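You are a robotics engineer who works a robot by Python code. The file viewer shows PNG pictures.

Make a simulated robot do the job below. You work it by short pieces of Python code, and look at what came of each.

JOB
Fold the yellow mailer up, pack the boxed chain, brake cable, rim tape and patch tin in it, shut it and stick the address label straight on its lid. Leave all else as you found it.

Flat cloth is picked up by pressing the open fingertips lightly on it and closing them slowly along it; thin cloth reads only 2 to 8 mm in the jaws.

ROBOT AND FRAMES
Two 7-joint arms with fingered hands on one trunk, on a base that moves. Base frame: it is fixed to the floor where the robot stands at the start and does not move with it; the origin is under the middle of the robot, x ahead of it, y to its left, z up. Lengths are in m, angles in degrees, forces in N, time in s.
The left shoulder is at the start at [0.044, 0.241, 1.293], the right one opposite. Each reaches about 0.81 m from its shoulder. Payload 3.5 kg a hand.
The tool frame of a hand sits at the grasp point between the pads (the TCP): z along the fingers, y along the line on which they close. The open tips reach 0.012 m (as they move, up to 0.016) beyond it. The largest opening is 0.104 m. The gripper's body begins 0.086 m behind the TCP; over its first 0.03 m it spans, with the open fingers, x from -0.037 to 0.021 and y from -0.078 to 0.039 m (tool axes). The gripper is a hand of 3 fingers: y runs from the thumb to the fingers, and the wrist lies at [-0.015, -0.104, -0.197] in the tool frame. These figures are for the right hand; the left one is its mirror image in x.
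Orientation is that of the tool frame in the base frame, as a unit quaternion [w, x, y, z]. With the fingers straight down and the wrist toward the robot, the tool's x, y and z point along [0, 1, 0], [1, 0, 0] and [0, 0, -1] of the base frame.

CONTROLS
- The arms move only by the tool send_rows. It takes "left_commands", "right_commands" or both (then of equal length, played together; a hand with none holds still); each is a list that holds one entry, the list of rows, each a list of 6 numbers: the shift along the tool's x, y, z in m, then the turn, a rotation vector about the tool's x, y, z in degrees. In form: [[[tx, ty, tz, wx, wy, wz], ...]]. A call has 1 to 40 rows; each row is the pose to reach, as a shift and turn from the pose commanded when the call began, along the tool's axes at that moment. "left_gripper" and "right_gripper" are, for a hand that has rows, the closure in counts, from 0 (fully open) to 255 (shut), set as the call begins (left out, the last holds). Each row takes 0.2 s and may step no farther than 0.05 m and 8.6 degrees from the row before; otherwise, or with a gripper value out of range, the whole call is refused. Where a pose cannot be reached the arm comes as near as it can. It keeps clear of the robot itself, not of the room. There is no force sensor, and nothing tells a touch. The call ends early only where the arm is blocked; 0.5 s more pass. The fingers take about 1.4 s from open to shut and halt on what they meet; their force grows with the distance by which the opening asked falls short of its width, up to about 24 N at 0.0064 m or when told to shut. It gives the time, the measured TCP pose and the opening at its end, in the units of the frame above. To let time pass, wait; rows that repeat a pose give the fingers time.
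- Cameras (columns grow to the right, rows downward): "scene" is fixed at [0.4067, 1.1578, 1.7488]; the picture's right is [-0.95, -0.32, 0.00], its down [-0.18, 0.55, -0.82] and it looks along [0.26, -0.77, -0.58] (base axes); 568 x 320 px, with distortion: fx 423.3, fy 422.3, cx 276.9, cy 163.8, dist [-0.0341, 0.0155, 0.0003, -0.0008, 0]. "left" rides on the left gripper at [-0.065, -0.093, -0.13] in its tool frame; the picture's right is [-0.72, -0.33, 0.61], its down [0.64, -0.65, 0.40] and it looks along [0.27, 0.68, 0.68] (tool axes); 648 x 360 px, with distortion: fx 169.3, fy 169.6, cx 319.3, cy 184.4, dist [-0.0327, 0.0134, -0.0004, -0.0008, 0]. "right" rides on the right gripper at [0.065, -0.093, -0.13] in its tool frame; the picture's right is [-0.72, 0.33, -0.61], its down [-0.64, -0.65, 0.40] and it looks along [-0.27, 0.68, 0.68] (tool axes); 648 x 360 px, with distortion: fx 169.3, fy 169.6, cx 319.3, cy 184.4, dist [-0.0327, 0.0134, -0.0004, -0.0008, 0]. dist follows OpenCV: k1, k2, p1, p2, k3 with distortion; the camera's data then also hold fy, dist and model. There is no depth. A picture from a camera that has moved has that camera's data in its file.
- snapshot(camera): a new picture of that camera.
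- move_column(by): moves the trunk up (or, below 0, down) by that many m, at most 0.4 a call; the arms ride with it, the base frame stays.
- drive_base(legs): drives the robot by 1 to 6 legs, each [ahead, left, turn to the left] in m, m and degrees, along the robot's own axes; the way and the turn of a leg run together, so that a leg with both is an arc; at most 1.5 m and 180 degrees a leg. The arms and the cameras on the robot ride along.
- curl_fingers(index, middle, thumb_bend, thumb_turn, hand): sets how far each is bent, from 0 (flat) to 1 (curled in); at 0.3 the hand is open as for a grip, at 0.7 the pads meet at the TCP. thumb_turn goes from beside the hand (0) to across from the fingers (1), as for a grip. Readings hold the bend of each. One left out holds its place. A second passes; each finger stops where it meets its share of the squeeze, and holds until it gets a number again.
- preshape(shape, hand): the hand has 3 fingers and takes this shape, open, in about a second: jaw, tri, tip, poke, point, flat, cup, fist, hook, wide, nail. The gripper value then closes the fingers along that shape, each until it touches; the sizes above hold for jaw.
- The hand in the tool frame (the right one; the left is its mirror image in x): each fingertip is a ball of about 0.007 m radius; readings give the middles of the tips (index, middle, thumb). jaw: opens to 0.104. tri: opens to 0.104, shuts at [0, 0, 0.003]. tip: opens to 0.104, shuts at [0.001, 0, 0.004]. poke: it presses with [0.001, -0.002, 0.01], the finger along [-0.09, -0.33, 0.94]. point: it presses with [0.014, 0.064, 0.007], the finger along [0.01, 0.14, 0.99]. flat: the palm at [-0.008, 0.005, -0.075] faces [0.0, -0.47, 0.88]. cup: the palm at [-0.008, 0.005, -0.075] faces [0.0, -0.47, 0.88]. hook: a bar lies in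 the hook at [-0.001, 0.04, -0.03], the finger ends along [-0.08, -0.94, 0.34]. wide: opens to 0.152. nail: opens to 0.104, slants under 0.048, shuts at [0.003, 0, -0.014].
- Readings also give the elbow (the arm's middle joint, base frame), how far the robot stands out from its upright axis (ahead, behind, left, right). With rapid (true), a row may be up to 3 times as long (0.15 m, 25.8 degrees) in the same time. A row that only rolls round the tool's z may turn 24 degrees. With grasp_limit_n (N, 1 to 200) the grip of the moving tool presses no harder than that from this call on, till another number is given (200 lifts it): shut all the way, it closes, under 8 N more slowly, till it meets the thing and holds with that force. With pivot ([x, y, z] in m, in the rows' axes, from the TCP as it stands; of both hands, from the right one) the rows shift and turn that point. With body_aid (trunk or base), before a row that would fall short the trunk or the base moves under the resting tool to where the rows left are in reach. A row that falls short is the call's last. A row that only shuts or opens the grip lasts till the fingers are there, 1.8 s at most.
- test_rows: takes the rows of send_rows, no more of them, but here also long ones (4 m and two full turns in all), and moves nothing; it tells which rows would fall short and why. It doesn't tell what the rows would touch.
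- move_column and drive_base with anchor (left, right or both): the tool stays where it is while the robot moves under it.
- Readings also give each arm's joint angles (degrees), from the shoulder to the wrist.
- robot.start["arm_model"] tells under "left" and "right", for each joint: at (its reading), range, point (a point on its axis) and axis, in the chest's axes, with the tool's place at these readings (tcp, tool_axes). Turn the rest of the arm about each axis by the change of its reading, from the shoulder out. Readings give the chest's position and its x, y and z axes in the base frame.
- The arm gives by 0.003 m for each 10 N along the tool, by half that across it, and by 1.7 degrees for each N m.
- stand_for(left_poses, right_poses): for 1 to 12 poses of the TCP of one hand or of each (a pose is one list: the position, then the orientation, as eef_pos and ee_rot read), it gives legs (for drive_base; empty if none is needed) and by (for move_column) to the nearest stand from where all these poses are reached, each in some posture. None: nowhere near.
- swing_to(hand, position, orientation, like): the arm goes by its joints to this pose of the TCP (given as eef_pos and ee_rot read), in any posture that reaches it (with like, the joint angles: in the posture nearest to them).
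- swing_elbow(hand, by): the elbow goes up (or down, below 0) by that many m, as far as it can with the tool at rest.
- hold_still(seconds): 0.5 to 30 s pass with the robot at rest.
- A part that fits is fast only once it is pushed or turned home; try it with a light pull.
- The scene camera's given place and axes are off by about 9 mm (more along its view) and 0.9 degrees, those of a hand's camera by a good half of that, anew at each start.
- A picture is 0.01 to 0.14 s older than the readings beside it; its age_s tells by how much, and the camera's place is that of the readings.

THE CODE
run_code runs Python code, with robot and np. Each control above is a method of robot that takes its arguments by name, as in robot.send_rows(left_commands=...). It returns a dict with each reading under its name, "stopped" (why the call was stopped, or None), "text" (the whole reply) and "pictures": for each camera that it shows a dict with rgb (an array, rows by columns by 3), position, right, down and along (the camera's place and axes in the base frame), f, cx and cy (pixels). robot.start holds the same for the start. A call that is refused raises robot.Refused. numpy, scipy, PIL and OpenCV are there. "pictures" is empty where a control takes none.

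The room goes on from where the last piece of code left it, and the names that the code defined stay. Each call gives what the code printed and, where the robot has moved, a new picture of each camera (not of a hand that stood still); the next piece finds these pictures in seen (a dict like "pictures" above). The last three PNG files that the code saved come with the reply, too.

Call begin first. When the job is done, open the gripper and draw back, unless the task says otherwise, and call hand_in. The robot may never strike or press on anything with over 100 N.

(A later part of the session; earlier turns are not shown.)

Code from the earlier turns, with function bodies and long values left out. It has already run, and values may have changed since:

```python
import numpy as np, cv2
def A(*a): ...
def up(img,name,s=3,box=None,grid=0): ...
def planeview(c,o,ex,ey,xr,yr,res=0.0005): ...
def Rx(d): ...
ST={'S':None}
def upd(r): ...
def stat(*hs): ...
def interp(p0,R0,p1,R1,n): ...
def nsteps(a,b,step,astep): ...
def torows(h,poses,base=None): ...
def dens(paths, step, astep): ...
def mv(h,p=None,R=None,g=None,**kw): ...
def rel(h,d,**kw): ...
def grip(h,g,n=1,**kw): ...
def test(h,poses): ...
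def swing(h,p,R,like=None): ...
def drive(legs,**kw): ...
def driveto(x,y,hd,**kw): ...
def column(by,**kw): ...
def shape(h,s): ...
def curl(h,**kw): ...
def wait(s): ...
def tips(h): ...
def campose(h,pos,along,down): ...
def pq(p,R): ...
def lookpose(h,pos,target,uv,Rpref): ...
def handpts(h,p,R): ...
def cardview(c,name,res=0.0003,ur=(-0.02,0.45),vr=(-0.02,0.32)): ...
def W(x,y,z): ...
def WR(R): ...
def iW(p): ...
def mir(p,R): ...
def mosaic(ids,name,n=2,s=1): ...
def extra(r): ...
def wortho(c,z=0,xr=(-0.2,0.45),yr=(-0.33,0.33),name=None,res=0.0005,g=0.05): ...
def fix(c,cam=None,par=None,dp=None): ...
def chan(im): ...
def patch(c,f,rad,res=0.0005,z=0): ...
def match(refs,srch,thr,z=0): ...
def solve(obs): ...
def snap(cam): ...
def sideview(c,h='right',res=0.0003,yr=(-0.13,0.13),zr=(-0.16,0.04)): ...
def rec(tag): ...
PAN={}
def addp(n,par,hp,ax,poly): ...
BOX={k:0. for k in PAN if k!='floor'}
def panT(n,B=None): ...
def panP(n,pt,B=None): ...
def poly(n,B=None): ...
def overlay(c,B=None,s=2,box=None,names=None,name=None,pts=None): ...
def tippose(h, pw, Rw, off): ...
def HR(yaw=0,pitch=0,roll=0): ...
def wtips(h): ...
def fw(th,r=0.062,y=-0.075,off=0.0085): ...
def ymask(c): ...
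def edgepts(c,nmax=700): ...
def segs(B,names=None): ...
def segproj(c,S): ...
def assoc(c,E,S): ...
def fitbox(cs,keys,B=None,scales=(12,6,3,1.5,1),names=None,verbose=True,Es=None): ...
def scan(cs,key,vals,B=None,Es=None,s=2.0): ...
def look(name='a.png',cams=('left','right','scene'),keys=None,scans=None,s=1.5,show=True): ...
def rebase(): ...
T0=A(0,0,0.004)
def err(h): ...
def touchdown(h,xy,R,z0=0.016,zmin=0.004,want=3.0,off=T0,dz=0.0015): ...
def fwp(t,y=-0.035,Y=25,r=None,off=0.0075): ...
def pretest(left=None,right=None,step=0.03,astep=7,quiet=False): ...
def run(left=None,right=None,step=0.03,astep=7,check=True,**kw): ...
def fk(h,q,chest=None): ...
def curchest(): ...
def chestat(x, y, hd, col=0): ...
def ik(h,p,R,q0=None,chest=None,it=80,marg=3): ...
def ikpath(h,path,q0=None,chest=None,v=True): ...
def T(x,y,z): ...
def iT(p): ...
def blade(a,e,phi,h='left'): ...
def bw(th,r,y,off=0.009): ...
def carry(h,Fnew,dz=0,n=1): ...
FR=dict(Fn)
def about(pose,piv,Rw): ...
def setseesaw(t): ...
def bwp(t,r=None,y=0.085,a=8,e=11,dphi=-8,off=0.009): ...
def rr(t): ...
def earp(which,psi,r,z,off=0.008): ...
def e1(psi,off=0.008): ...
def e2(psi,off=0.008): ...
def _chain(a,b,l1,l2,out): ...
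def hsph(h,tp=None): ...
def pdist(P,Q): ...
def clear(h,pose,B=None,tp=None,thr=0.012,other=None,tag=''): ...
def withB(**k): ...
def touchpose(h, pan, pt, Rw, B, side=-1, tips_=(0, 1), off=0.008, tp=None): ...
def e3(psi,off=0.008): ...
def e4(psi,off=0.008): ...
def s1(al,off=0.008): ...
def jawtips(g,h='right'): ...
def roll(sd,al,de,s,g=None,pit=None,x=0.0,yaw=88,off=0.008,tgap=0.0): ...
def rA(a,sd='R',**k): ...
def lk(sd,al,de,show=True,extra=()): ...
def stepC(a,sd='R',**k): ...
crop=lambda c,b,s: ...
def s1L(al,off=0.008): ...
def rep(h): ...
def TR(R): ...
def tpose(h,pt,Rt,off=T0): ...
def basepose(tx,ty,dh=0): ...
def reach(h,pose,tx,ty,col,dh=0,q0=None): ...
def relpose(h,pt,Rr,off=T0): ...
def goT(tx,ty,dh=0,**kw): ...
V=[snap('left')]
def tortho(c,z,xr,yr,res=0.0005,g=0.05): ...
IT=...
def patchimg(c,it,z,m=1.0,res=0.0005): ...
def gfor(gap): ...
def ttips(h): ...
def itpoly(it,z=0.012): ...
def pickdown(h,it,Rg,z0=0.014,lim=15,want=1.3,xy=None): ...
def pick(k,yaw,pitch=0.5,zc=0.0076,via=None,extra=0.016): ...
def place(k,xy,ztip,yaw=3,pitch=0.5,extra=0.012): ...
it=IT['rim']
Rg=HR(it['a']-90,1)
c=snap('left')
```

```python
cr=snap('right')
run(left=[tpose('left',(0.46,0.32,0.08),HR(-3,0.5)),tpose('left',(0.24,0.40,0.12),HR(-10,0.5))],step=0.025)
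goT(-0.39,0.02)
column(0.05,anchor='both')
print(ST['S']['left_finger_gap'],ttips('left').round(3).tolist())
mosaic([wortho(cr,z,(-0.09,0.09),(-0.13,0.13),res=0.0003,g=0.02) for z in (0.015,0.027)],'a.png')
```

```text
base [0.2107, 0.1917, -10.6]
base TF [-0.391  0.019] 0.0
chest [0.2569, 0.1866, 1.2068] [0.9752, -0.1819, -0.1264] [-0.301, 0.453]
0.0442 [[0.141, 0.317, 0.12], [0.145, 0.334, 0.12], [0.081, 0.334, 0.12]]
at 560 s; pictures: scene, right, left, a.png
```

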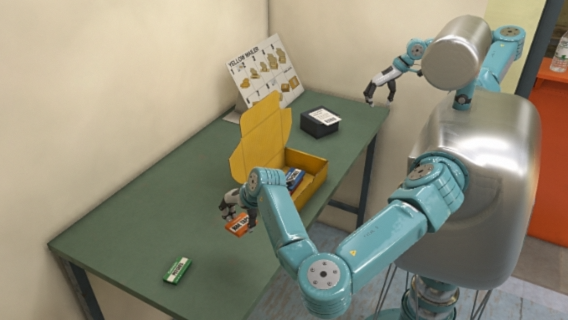

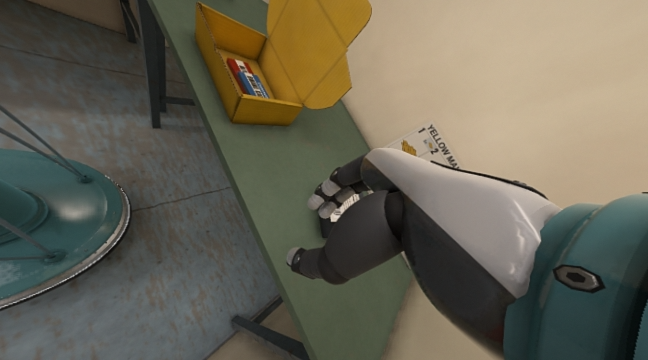

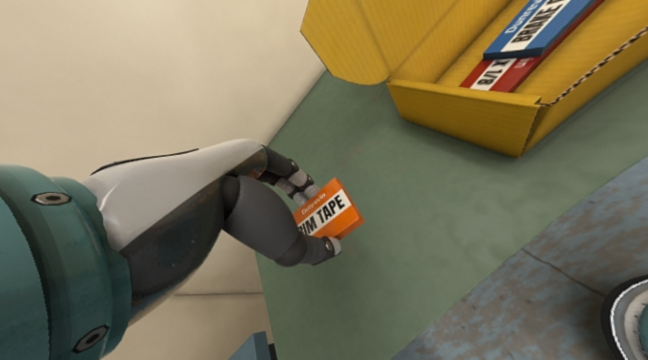

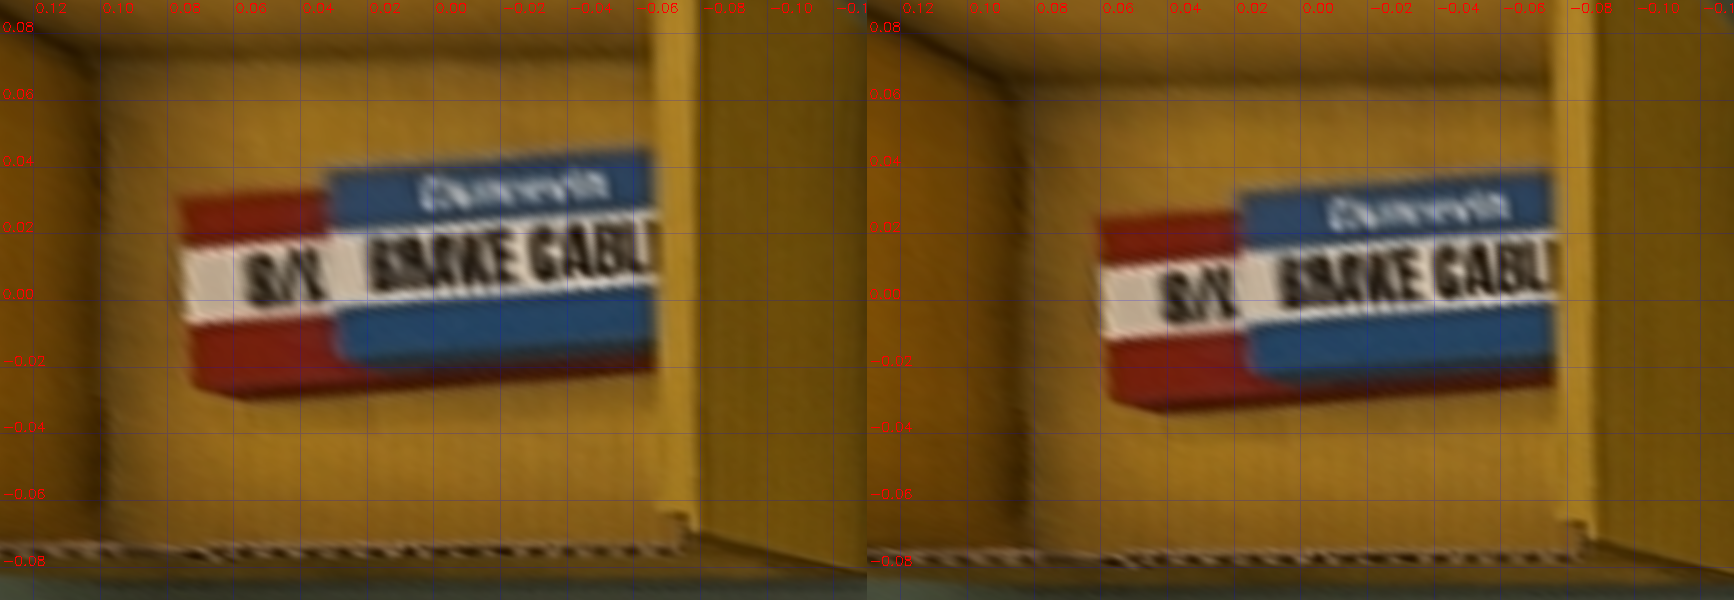

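```python
run(left=[tippose('left',(-0.03,0.25,0.13),HR(-12,0.5),T0)])
cs=place('rim',(0.004,0.0575),0.0228,yaw=2)
up(cs[0]['rgb'],'b.png',s=4,box=(230,110,500,340))
```

```text
0.0437
[ 1.6 -0.1  1.5] [[0.0367, 0.0523, 0.0345], [0.0363, 0.0696, 0.0348], [-0.0268, 0.0566, 0.0351]]
[1.8 1.1 1.4] [[0.0369, 0.0534, 0.0244], [0.0364, 0.0707, 0.0247], [-0.0266, 0.0578, 0.025]]
0.067
{'x': 0.0027, 'y': 0.0001, 'yaw': -0.5} [0.27 0.34 0.41]
at 570 s; pictures: scene, left, a.png, b.png
```

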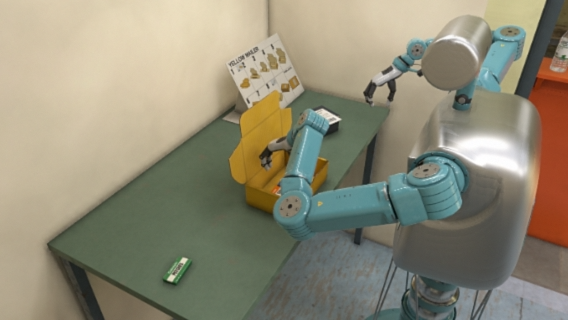

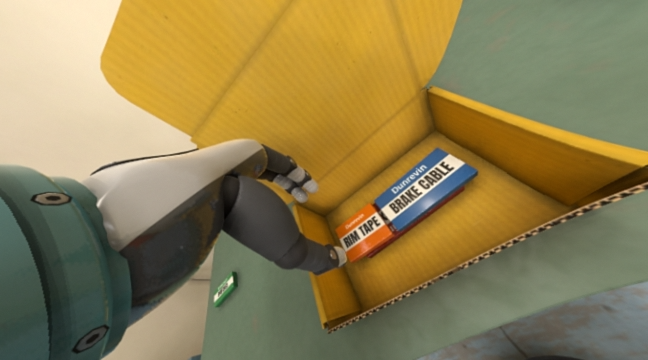

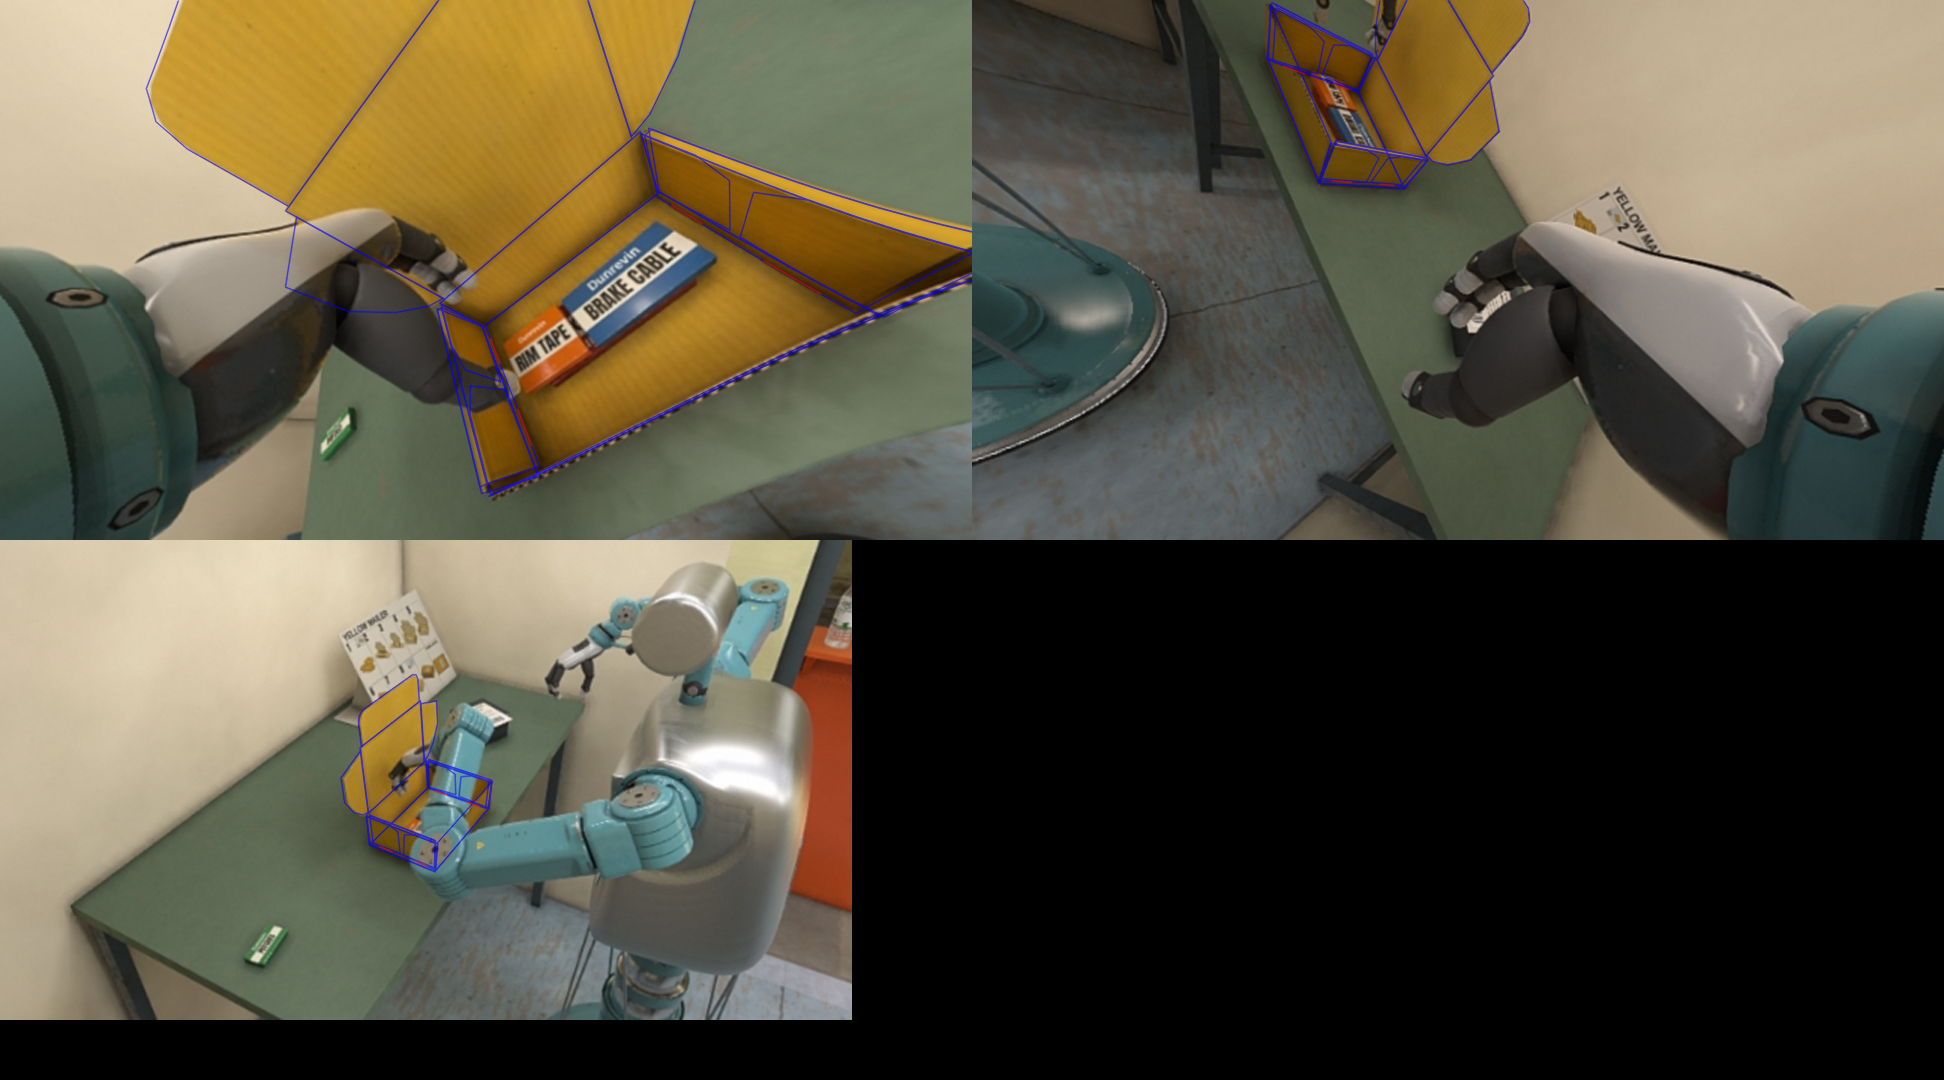

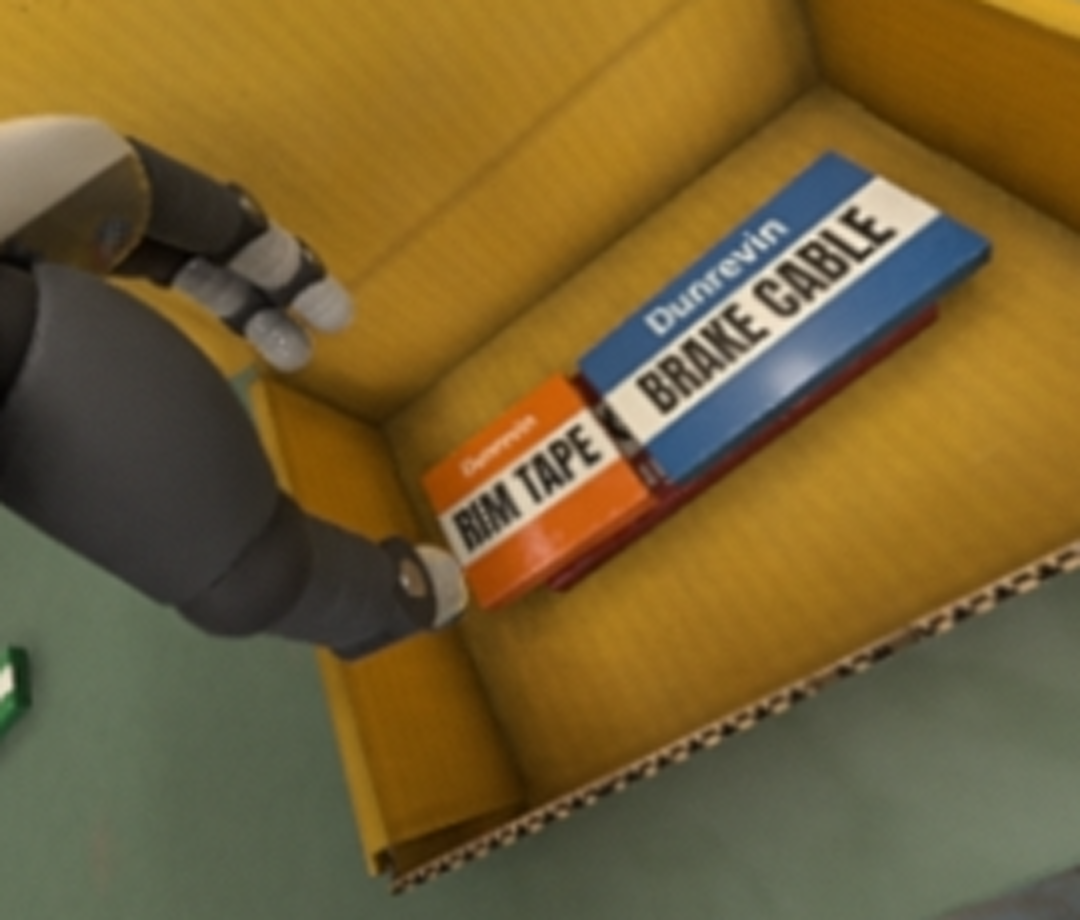

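```python
run(left=[tippose('left',(-0.03,0.17,0.13),HR(-10,0.5),T0),tpose('left',(0.13,0.30,0.11),HR(0,0))])
goT(-0.34,0.10)
pick('patch',IT['patch']['a']-90,zc=0.0068)
```

```text
base [0.2722, 0.2582, -10.8]
base TF [-0.343  0.095] -0.2
0.0575 [[0.269, 0.4635, 0.0086], [0.2684, 0.4814, 0.0086], [0.1972, 0.4601, 0.0089]] [-0.2 -0.7  1.6]
0.0324 [[0.2555, 0.4631, 0.0085], [0.2528, 0.4786, 0.008], [0.2045, 0.4609, 0.0089]] [-0.7 -0.6  1.7]
0.0322 [[0.256, 0.4629, 0.0314], [0.2533, 0.4784, 0.0309], [0.205, 0.4607, 0.0317]] [-0.1 -0.8  0.6]
at 582 s; pictures: scene, right, left, a.png
```

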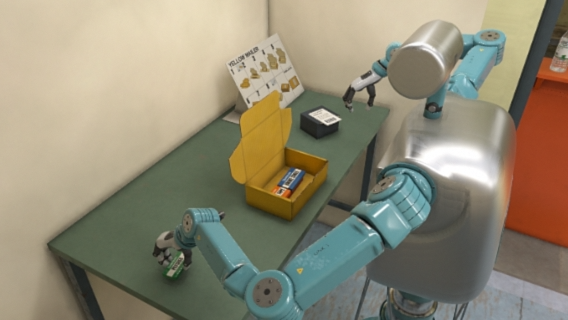

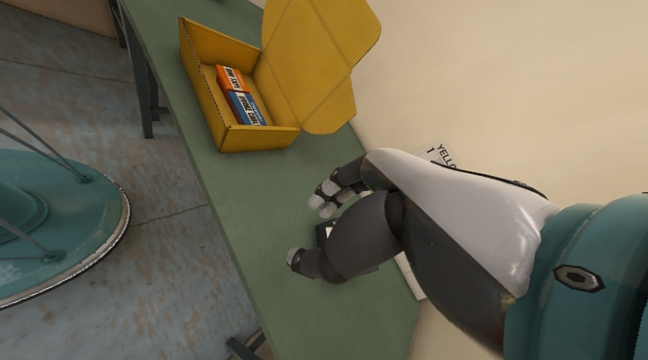

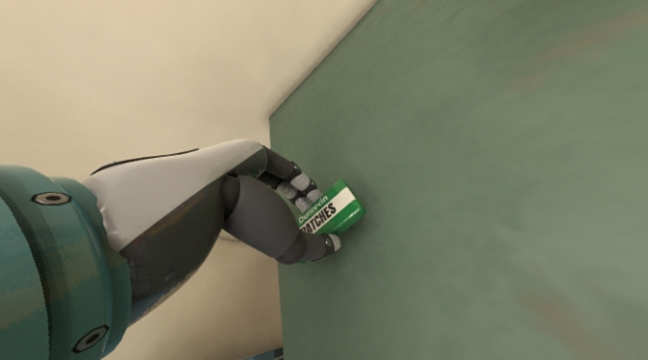

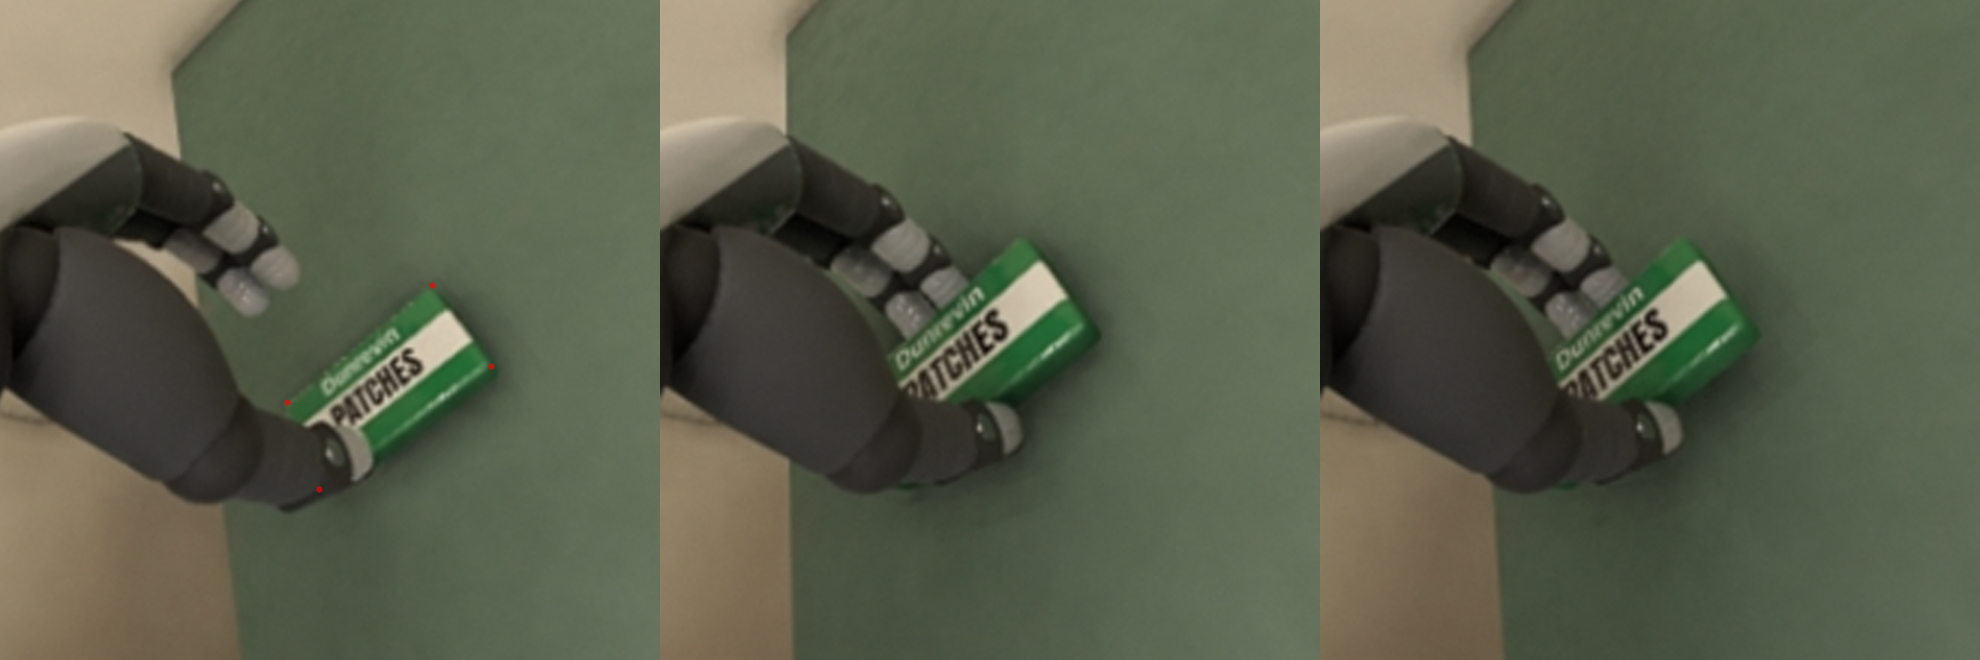

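```python
run(left=[tpose('left',(0.22,0.45,0.08),HR(8,0.5)),tpose('left',(0.16,0.37,0.12),HR(-5,0.5))],step=0.025)
goT(-0.40,0.0)
cs=place('patch',(0.012,-0.03),0.0355,yaw=2)
up(cs[0]['rgb'],'b.png',s=4,box=(230,110,500,340))
```

```text
base [0.2067, 0.1696, -10.5]
base TF [-0.391 -0.004] 0.1
0.0317
[ 0.   1.4 -1.5] [[0.0339, -0.0328, 0.0444], [0.034, -0.0177, 0.0436], [-0.0162, -0.0302, 0.0444]]
[-0.2  0.4  1. ] [[0.0337, -0.0337, 0.0369], [0.0338, -0.0187, 0.0362], [-0.0164, -0.0311, 0.0368]]
0.0548
{'x': 0.0017, 'y': -0.0004, 'yaw': -0.1} [0.25 0.35 0.49]
at 595 s; pictures: scene, right, left, a.png, b.png
```

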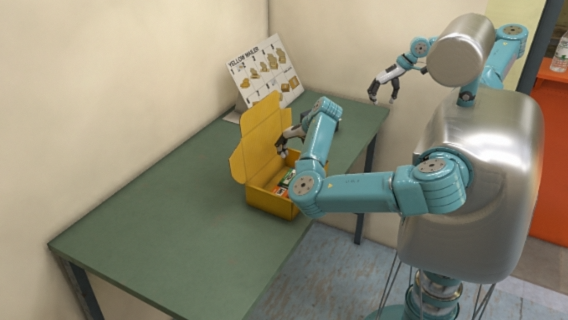

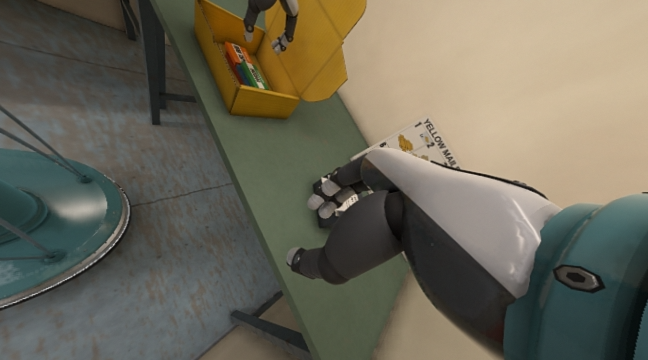

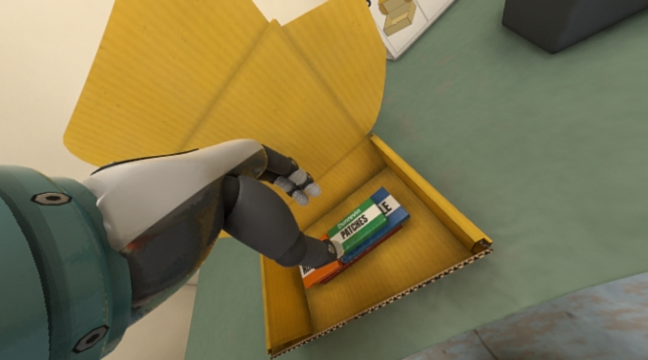

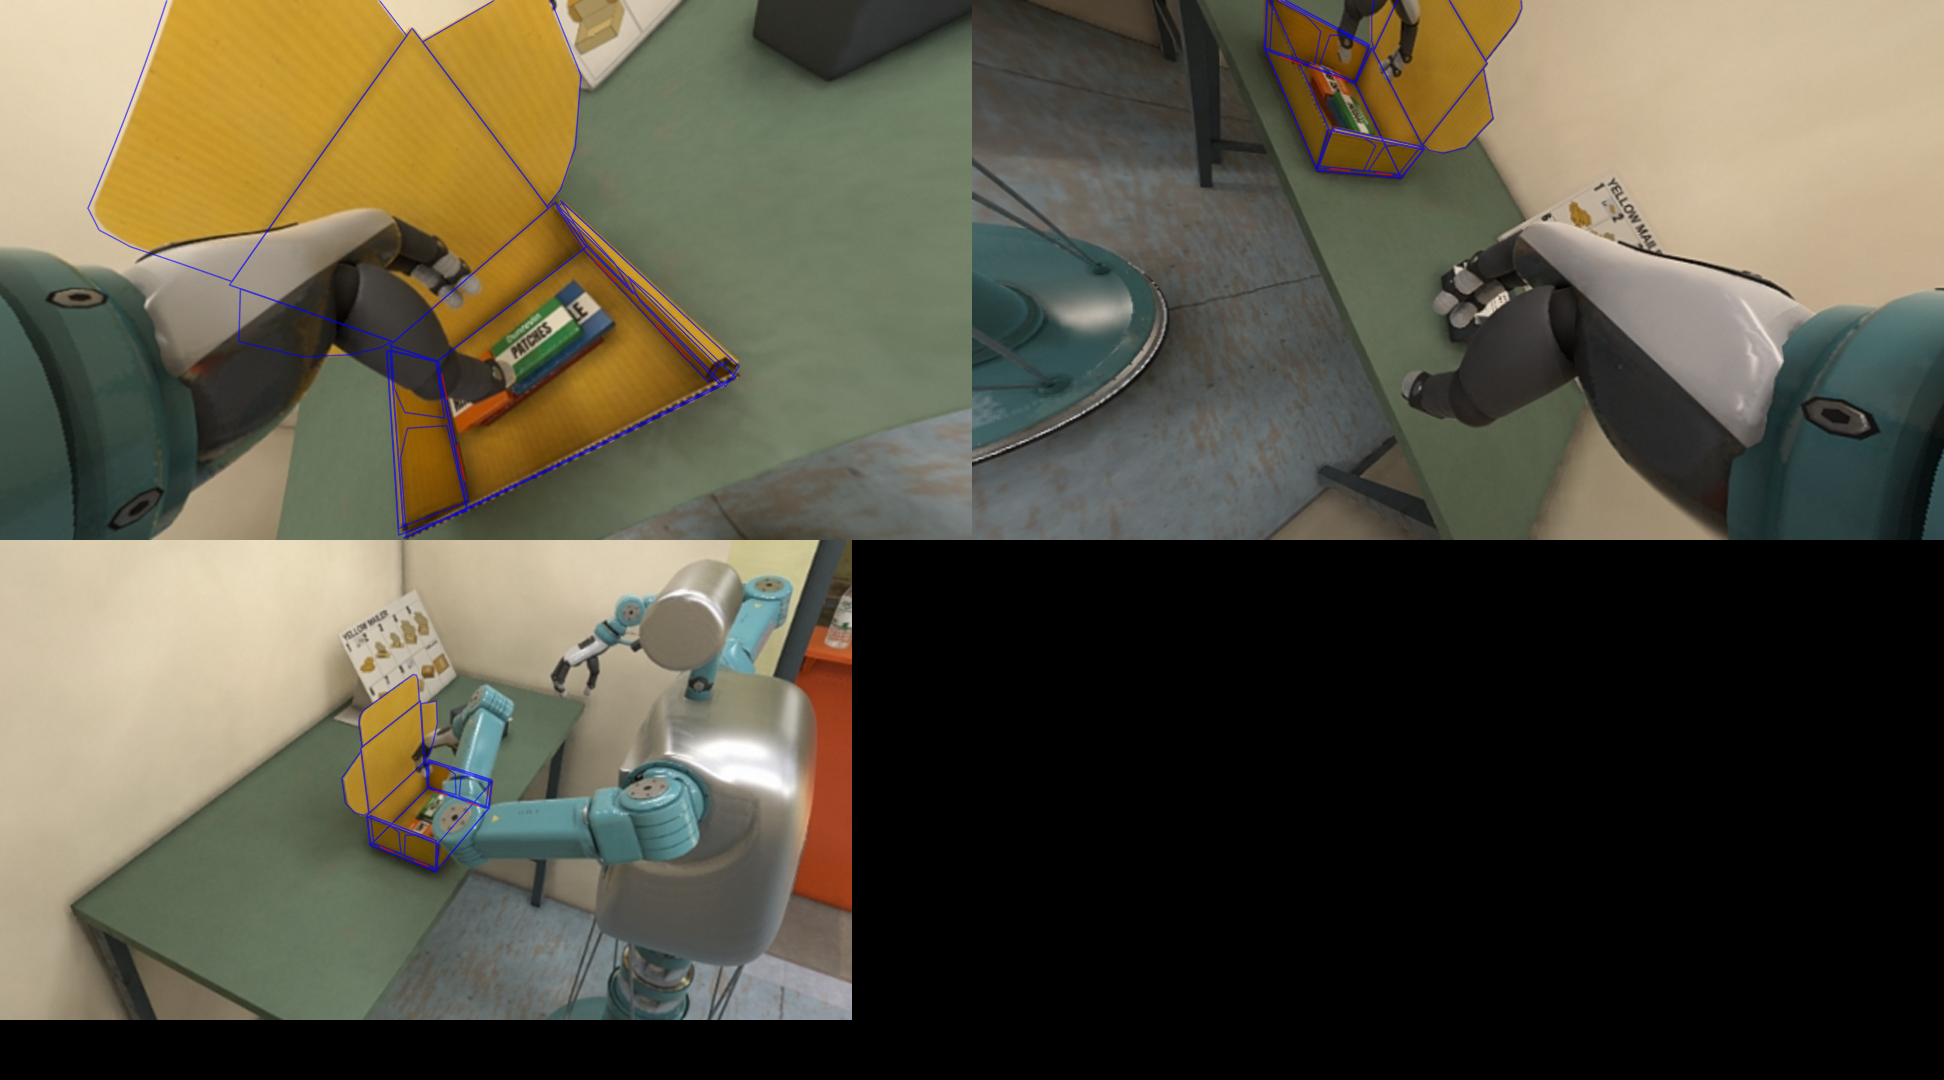

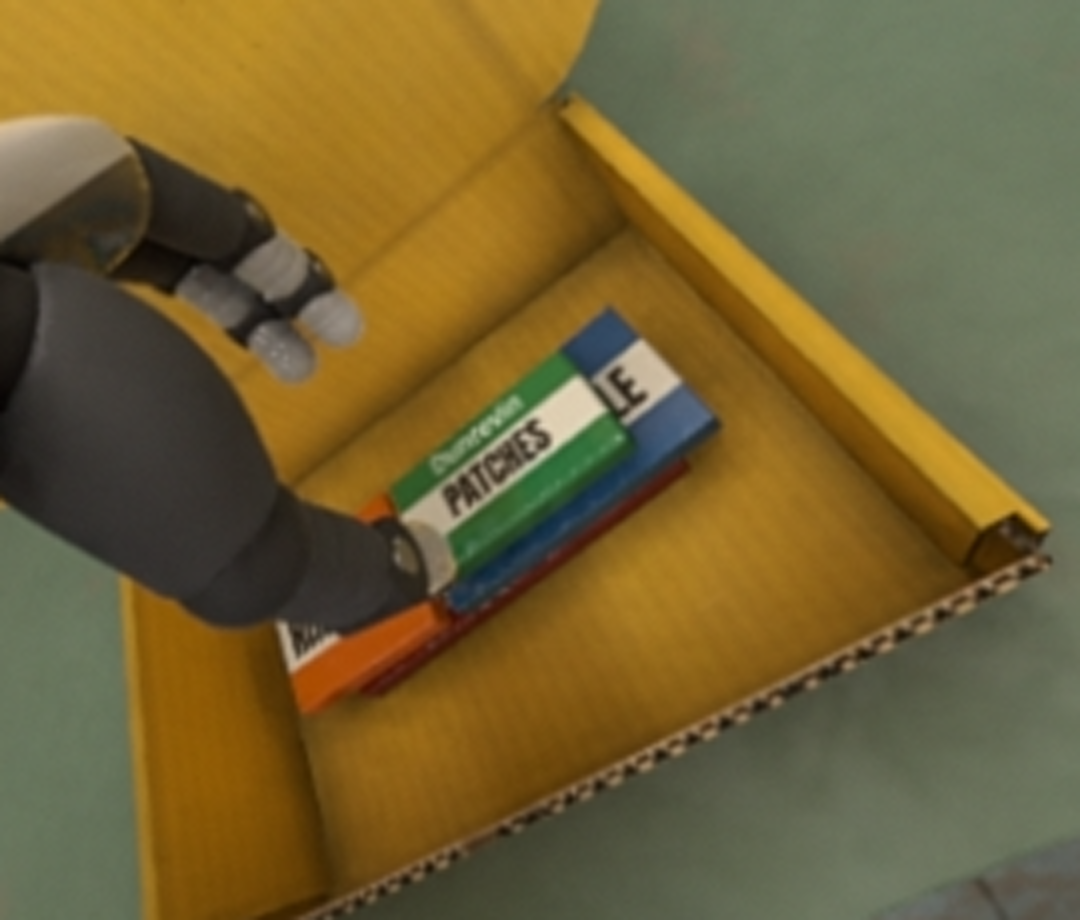

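```python
rebase()
run(left=[tippose('left',(-0.04,0.10,0.14),HR(-15,5),T0),tippose('left',(-0.06,0.22,0.17),HR(-30,10),T0)])
def goW(x,y,dh=0,**kw):
    p=W(x,y,0);r=driveto(p[0],p[1],FR['a']+dh,**kw);X,Y,H=ST['S']['robot x, y, heading'];print('base W',iW(A(X,Y,0))[:2].round(3),round(H-FR['a'],1));return r
column(0.05,anchor='both')
goW(-0.53,0.0)
PLk=tippose('left',(-0.04,0.20,0.17),HR(-25,25),T0);PRk=tippose('right',(-0.04,-0.20,0.17),HR(25,25),T0)
run(left=[PLk],right=[PRk],lg=120,rg=120)
stat()
cs=look('a.png',keys=['x','y','yaw','front','back','lid'])
def panview(c,n,xr,yr,res=0.0004,B=None,g=0.01):
    R,t=panT(n,B);o=R@A(xr[1],yr[1],0.002)+t
    im=planeview(c,o,-R[:,1],-R[:,0],(0,yr[1]-yr[0]),(0,xr[1]-xr[0]),res).copy()
    for m in PAN:
        P=PAN[m]['poly'];uv=np.stack([(yr[1]-P[:,1])/res,(xr[1]-P[:,0])/res],1)
        cv2.polylines(im,[(uv*16).astype(np.int32)],True,(0,0,255),1,cv2.LINE_AA,4)
    return im
mosaic([panview(c,'lid',(0.15,0.40),(-0.195,0.195)) for c in cs[:2]],'b.png')
```

```text
frame {'o': array([0.7273, 0.0908, 0.8505]), 'a': -12.66276558767192}
chest [0.234, 0.1656, 1.2555] [0.9789, -0.1826, -0.0913] [-0.35, 0.404]
base [0.2052, 0.2069, -12.5]
base W [-0.535 -0.001] 0.2
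left p [0.7312 0.2964 1.0239] err mm [ 0.4  0.6 -0.2] ang 0.3 gap 0.0552 jaw j [40.0, 63.2, -46.7, 128.2, 29.6, -45.0, 44.3] elb [0.467, 0.6627, 1.1379]
right p [ 0.6446 -0.0956  1.0248] err mm [1.8 0.3 0.7] ang 0.4 gap 0.0542 jaw j [41.0, 63.6, -47.8, 128.1, 29.4, -44.7, 44.8] elb [0.2483, -0.3132, 1.1408]
{'x': -0.0026, 'y': -0.0006, 'yaw': 0.1, 'front': 87.3, 'back': 81.3, 'lid': 6.0} [0.44 0.34 0.54]
at 603 s; pictures: scene, right, left, a.png, b.png
```

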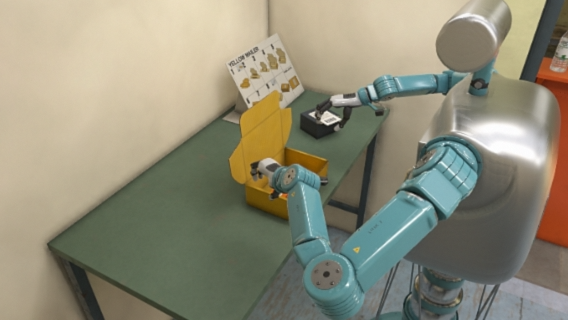

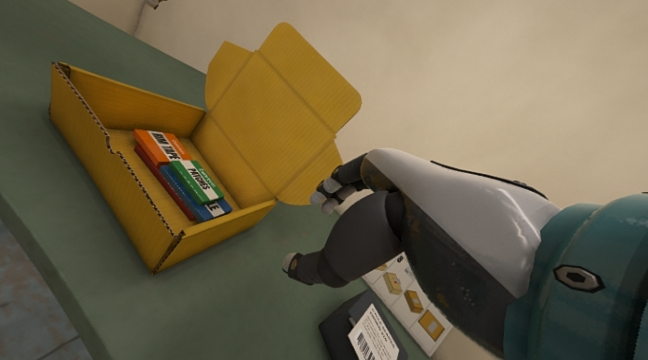

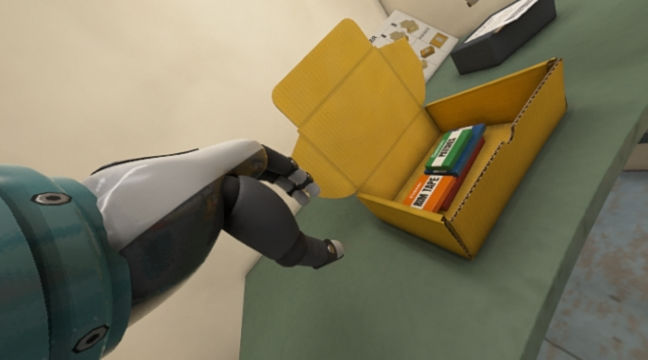

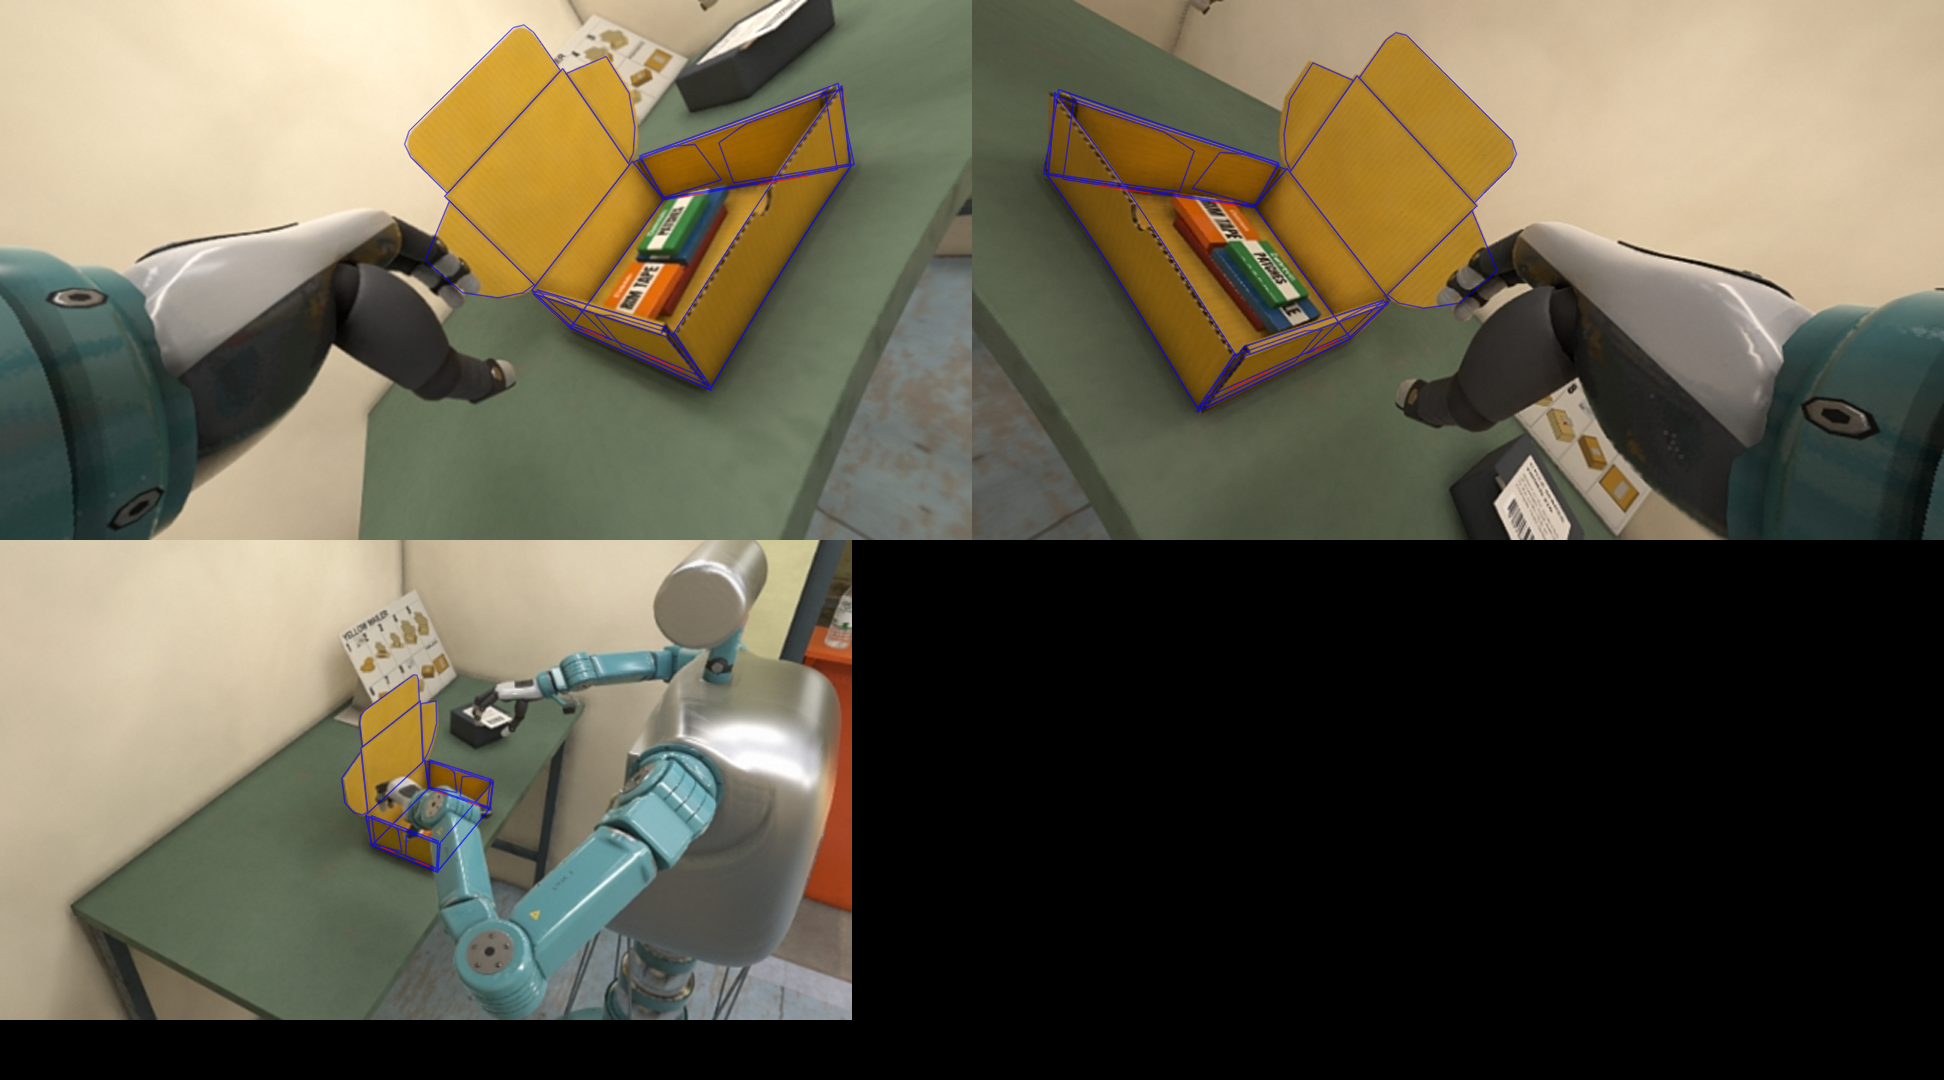

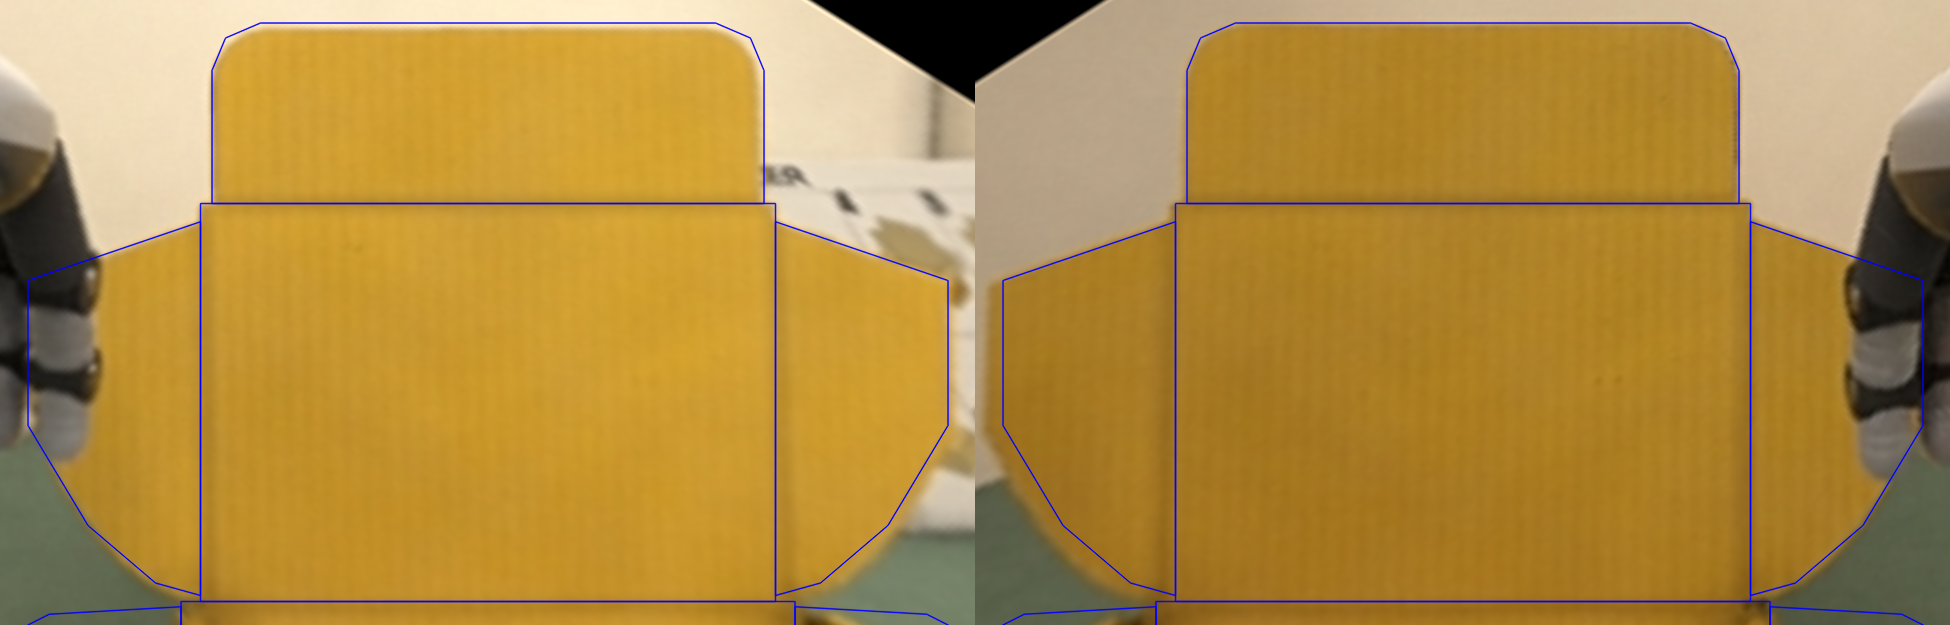

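```python
arc=[(0.2305-0.069*np.cos(t),0.115+0.069*np.sin(t)) for t in np.radians([0,15,30,45,60,75,90])]
for s,t in ((1,'L'),(-1,'R')): addp('dust'+t,'lid',(0,s*.115),(s,0),[(x,s*y) for x,y in arc+[(.288,.184),(.3115,.115)]])
for TL in (0.385,0.387,0.389,0.391):
    cr_=[(TL-0.02+0.02*np.sin(t),0.0904+0.02*np.cos(t)) for t in np.radians([0,30,60,90])]
    addp('tuck','lid',(.3188,0),(0,-1),[(.3188,-.1104),(.3188,.1104)]+cr_+[(x,-y) for x,y in cr_[::-1]])
    b=fitbox(cs,['x','y','yaw','front','back','lid'],B=withB(back=86,lid=0,x=0));print(TL,b['score'])
    b=fitbox(cs,['x','y','yaw','front','back'],B=withB(back=86,lid=0,x=0));print(TL,b['score'])
```

```text
{'x': -0.0026, 'y': -0.0007, 'yaw': 0.1, 'front': 87.2, 'back': 81.9, 'lid': 5.1} [0.44 0.32 0.49]
0.385 1.2429812747223217
{'x': -0.0025, 'y': -0.0011, 'yaw': -0.0, 'front': 87.1, 'back': 85.2} [0.38 0.3  0.51]
0.385 1.1811953643761215
{'x': -0.0026, 'y': -0.0007, 'yaw': 0.1, 'front': 87.2, 'back': 82.0, 'lid': 4.9} [0.45 0.32 0.52]
0.387 1.2798798219255576
{'x': -0.0024, 'y': -0.001, 'yaw': -0.0, 'front': 87.1, 'back': 85.3} [0.38 0.3  0.53]
0.387 1.205761914538015
{'x': -0.0026, 'y': -0.0006, 'yaw': 0.1, 'front': 87.2, 'back': 81.9, 'lid': 5.2} [0.47 0.33 0.53]
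0.389 1.3360370617323514
{'x': -0.0024, 'y': -0.0008, 'yaw': 0.0, 'front': 87.1, 'back': 85.5} [0.41 0.3  0.53]
0.389 1.2432158872833479
{'x': -0.0026, 'y': -0.0006, 'yaw': 0.1, 'front': 87.3, 'back': 81.4, 'lid': 5.9} [0.45 0.34 0.54]
0.391 1.3260599849369197
{'x': -0.0025, 'y': -0.0009, 'yaw': 0.0, 'front': 87.2, 'back': 85.4} [0.39 0.31 0.52]
0.391 1.2207472587919936
at 603 s; pictures: none, as the robot has not moved
```

```python
TL=0.389
cr_=[(TL-0.02+0.02*np.sin(t),0.0904+0.02*np.cos(t)) for t in np.radians([0,30,60,90])]
addp('tuck','lid',(.3188,0),(0,-1),[(.3188,-.1104),(.3188,.1104)]+cr_+[(x,-y) for x,y in cr_[::-1]])
BOX.update(fitbox(cs,['x','y','yaw','front','back','lid'],B=withB(back=83,lid=4)));rebase()
SG={'left':1,'right':-1};DN={'left':'dustL','right':'dustR'}
def flapR(h,th,tau,B):
    b=dict(B);b[DN[h]]=th;R,_=panT(DN[h],b);s=SG[h]
    y=-R[:,2];z=-np.cos(np.radians(tau))*s*R[:,1]-np.sin(np.radians(tau))*R[:,0]
    return np.stack([np.cross(y,z),y,z],1)
def flappt(h,al,s_,d,n,B):
    b=dict(B);b[DN[h]]=al
    return panP(DN[h],(0.1596+s_,SG[h]*(0.115+d),0.001+n),b)
def pinchpose(h,al,th,d=0.057,s_=0.10,tau=25,B=None,dy=0):
    B=B or BOX;R=flapR(h,th,tau,B);return flappt(h,al,s_,d,0,B)-R@T0-WR(A(0,SG[h]*dy,0)),R
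for al,th,d in [(0,0,0.10),(0,0,0.057),(25,25,0.057),(55,45,0.057)]:
    B=withB(dustL=al,dustR=al);P={h:pinchpose(h,al,th,d) for h in SG}
    for h in SG:
        g=170 if al==0 else 255
        q,e,pts=ik(h,*P[h]);print(h,al,q.round(0),'%.3f'%e,'elb',iW(pts[3]).round(2),'wr',iW(pts[5]).round(2))
    clear('left',P['left'],B,tp=jawtips(g,'left'),other=(*P['right'],jawtips(g,'right')))
```

```text
{'x': -0.0026, 'y': -0.0006, 'yaw': 0.1, 'front': 87.2, 'back': 81.9, 'lid': 5.2} [0.47 0.33 0.53]
frame {'o': array([0.7246, 0.0908, 0.8505]), 'a': -12.574448042713954}
left 0 [ 55.  41. -43.  63. 114. -47.  11.] 0.000 elb [-0.28  0.43  0.26] wr [-0.    0.4   0.25]
right 0 [ 56.  41. -44.  62. 116. -47.  10.] 0.000 elb [-0.28 -0.42  0.27] wr [-0.   -0.4   0.25]
 
left 0 [ 54.  38. -44.  68. 107. -42.  18.] 0.000 elb [-0.28  0.41  0.26] wr [-0.    0.36  0.25]
right 0 [ 55.  39. -44.  67. 109. -43.  17.] 0.000 elb [-0.28 -0.41  0.26] wr [-0.   -0.36  0.25]
 
left 25 [ 34.  39. -31. 101.  39. -39.  86.] 0.000 elb [-0.34  0.42  0.2 ] wr [-0.1   0.29  0.26]
right 25 [ 35.  40. -32. 101.  40. -38.  86.] 0.000 elb [-0.34 -0.42  0.21] wr [-0.1  -0.29  0.26]
 indT-dustL -3, midT-dustL -3, thT-dustL -3, th2-dustL 3, ind2-dustL 3, mid2-dustL 6
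left 55 [ 24.  22. -25. 116.  -1. -61. 105.] 0.000 elb [-0.36  0.35  0.14] wr [-0.15  0.21  0.26]
right 55 [ 24.  24. -25. 116.  -0. -60. 106.] 0.000 elb [-0.36 -0.35  0.15] wr [-0.15 -0.21  0.26]
 indT-dustL -3, thT-dustL -3, midT-dustL -2, th2-dustL 1, ind2-dustL 4, mid2-dustL 8
at 603 s; pictures: none, as the robot has not moved
```

```python
def both(f,**kw):
    P={h:f(h) for h in SG}
    for h in SG:
        if not isinstance(P[h],list): P[h]=[P[h]]
    return run(left=P['left'],right=P['right'],**kw)
def viaside(h):
    p,R=pinchpose(h,0,0,0.115);return [(p+WR(A(-0.05,SG[h]*0.02,0.01)),R@Rx(0)),(p,R)]
both(viaside,lg=160,rg=160,astep=7)
stat()
cs=look('b.png',keys=['x','y','yaw','back','lid'],show=False)
both(lambda h:pinchpose(h,0,0,0.057),step=0.015)
for h in SG: rep(h)
cs=look('a.png')
```

```text
left p [0.871  0.297  1.0312] err mm [ 0.2 -0.6  0.7] ang 0.2 gap 0.037 jaw j [55.1, 41.4, -41.5, 61.0, 115.5, -48.8, 8.7] elb [0.5438, 0.5691, 1.1173]
right p [ 0.7702 -0.1583  1.0316] err mm [1.1 0.2 1.1] ang 0.3 gap 0.0387 jaw j [56.1, 41.7, -42.9, 60.2, 117.1, -48.9, 7.5] elb [0.3544, -0.2623, 1.1187]
{'x': 0.001, 'y': -0.0001, 'yaw': 0.2, 'back': 86.3, 'lid': -0.4} [0.47 0.27 0.55]
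[ 2.8 -0.1 -0.2] 0.037 [[0.1237, 0.17, 0.1825], [0.1225, 0.1774, 0.1672], [0.0687, 0.1733, 0.181]]
[1.4 1.7 0.4] 0.0387 [[0.1237, -0.1666, 0.1827], [0.122, -0.1744, 0.167], [0.0692, -0.171, 0.1816]]
at 607 s; pictures: scene, right, left, a.png
```

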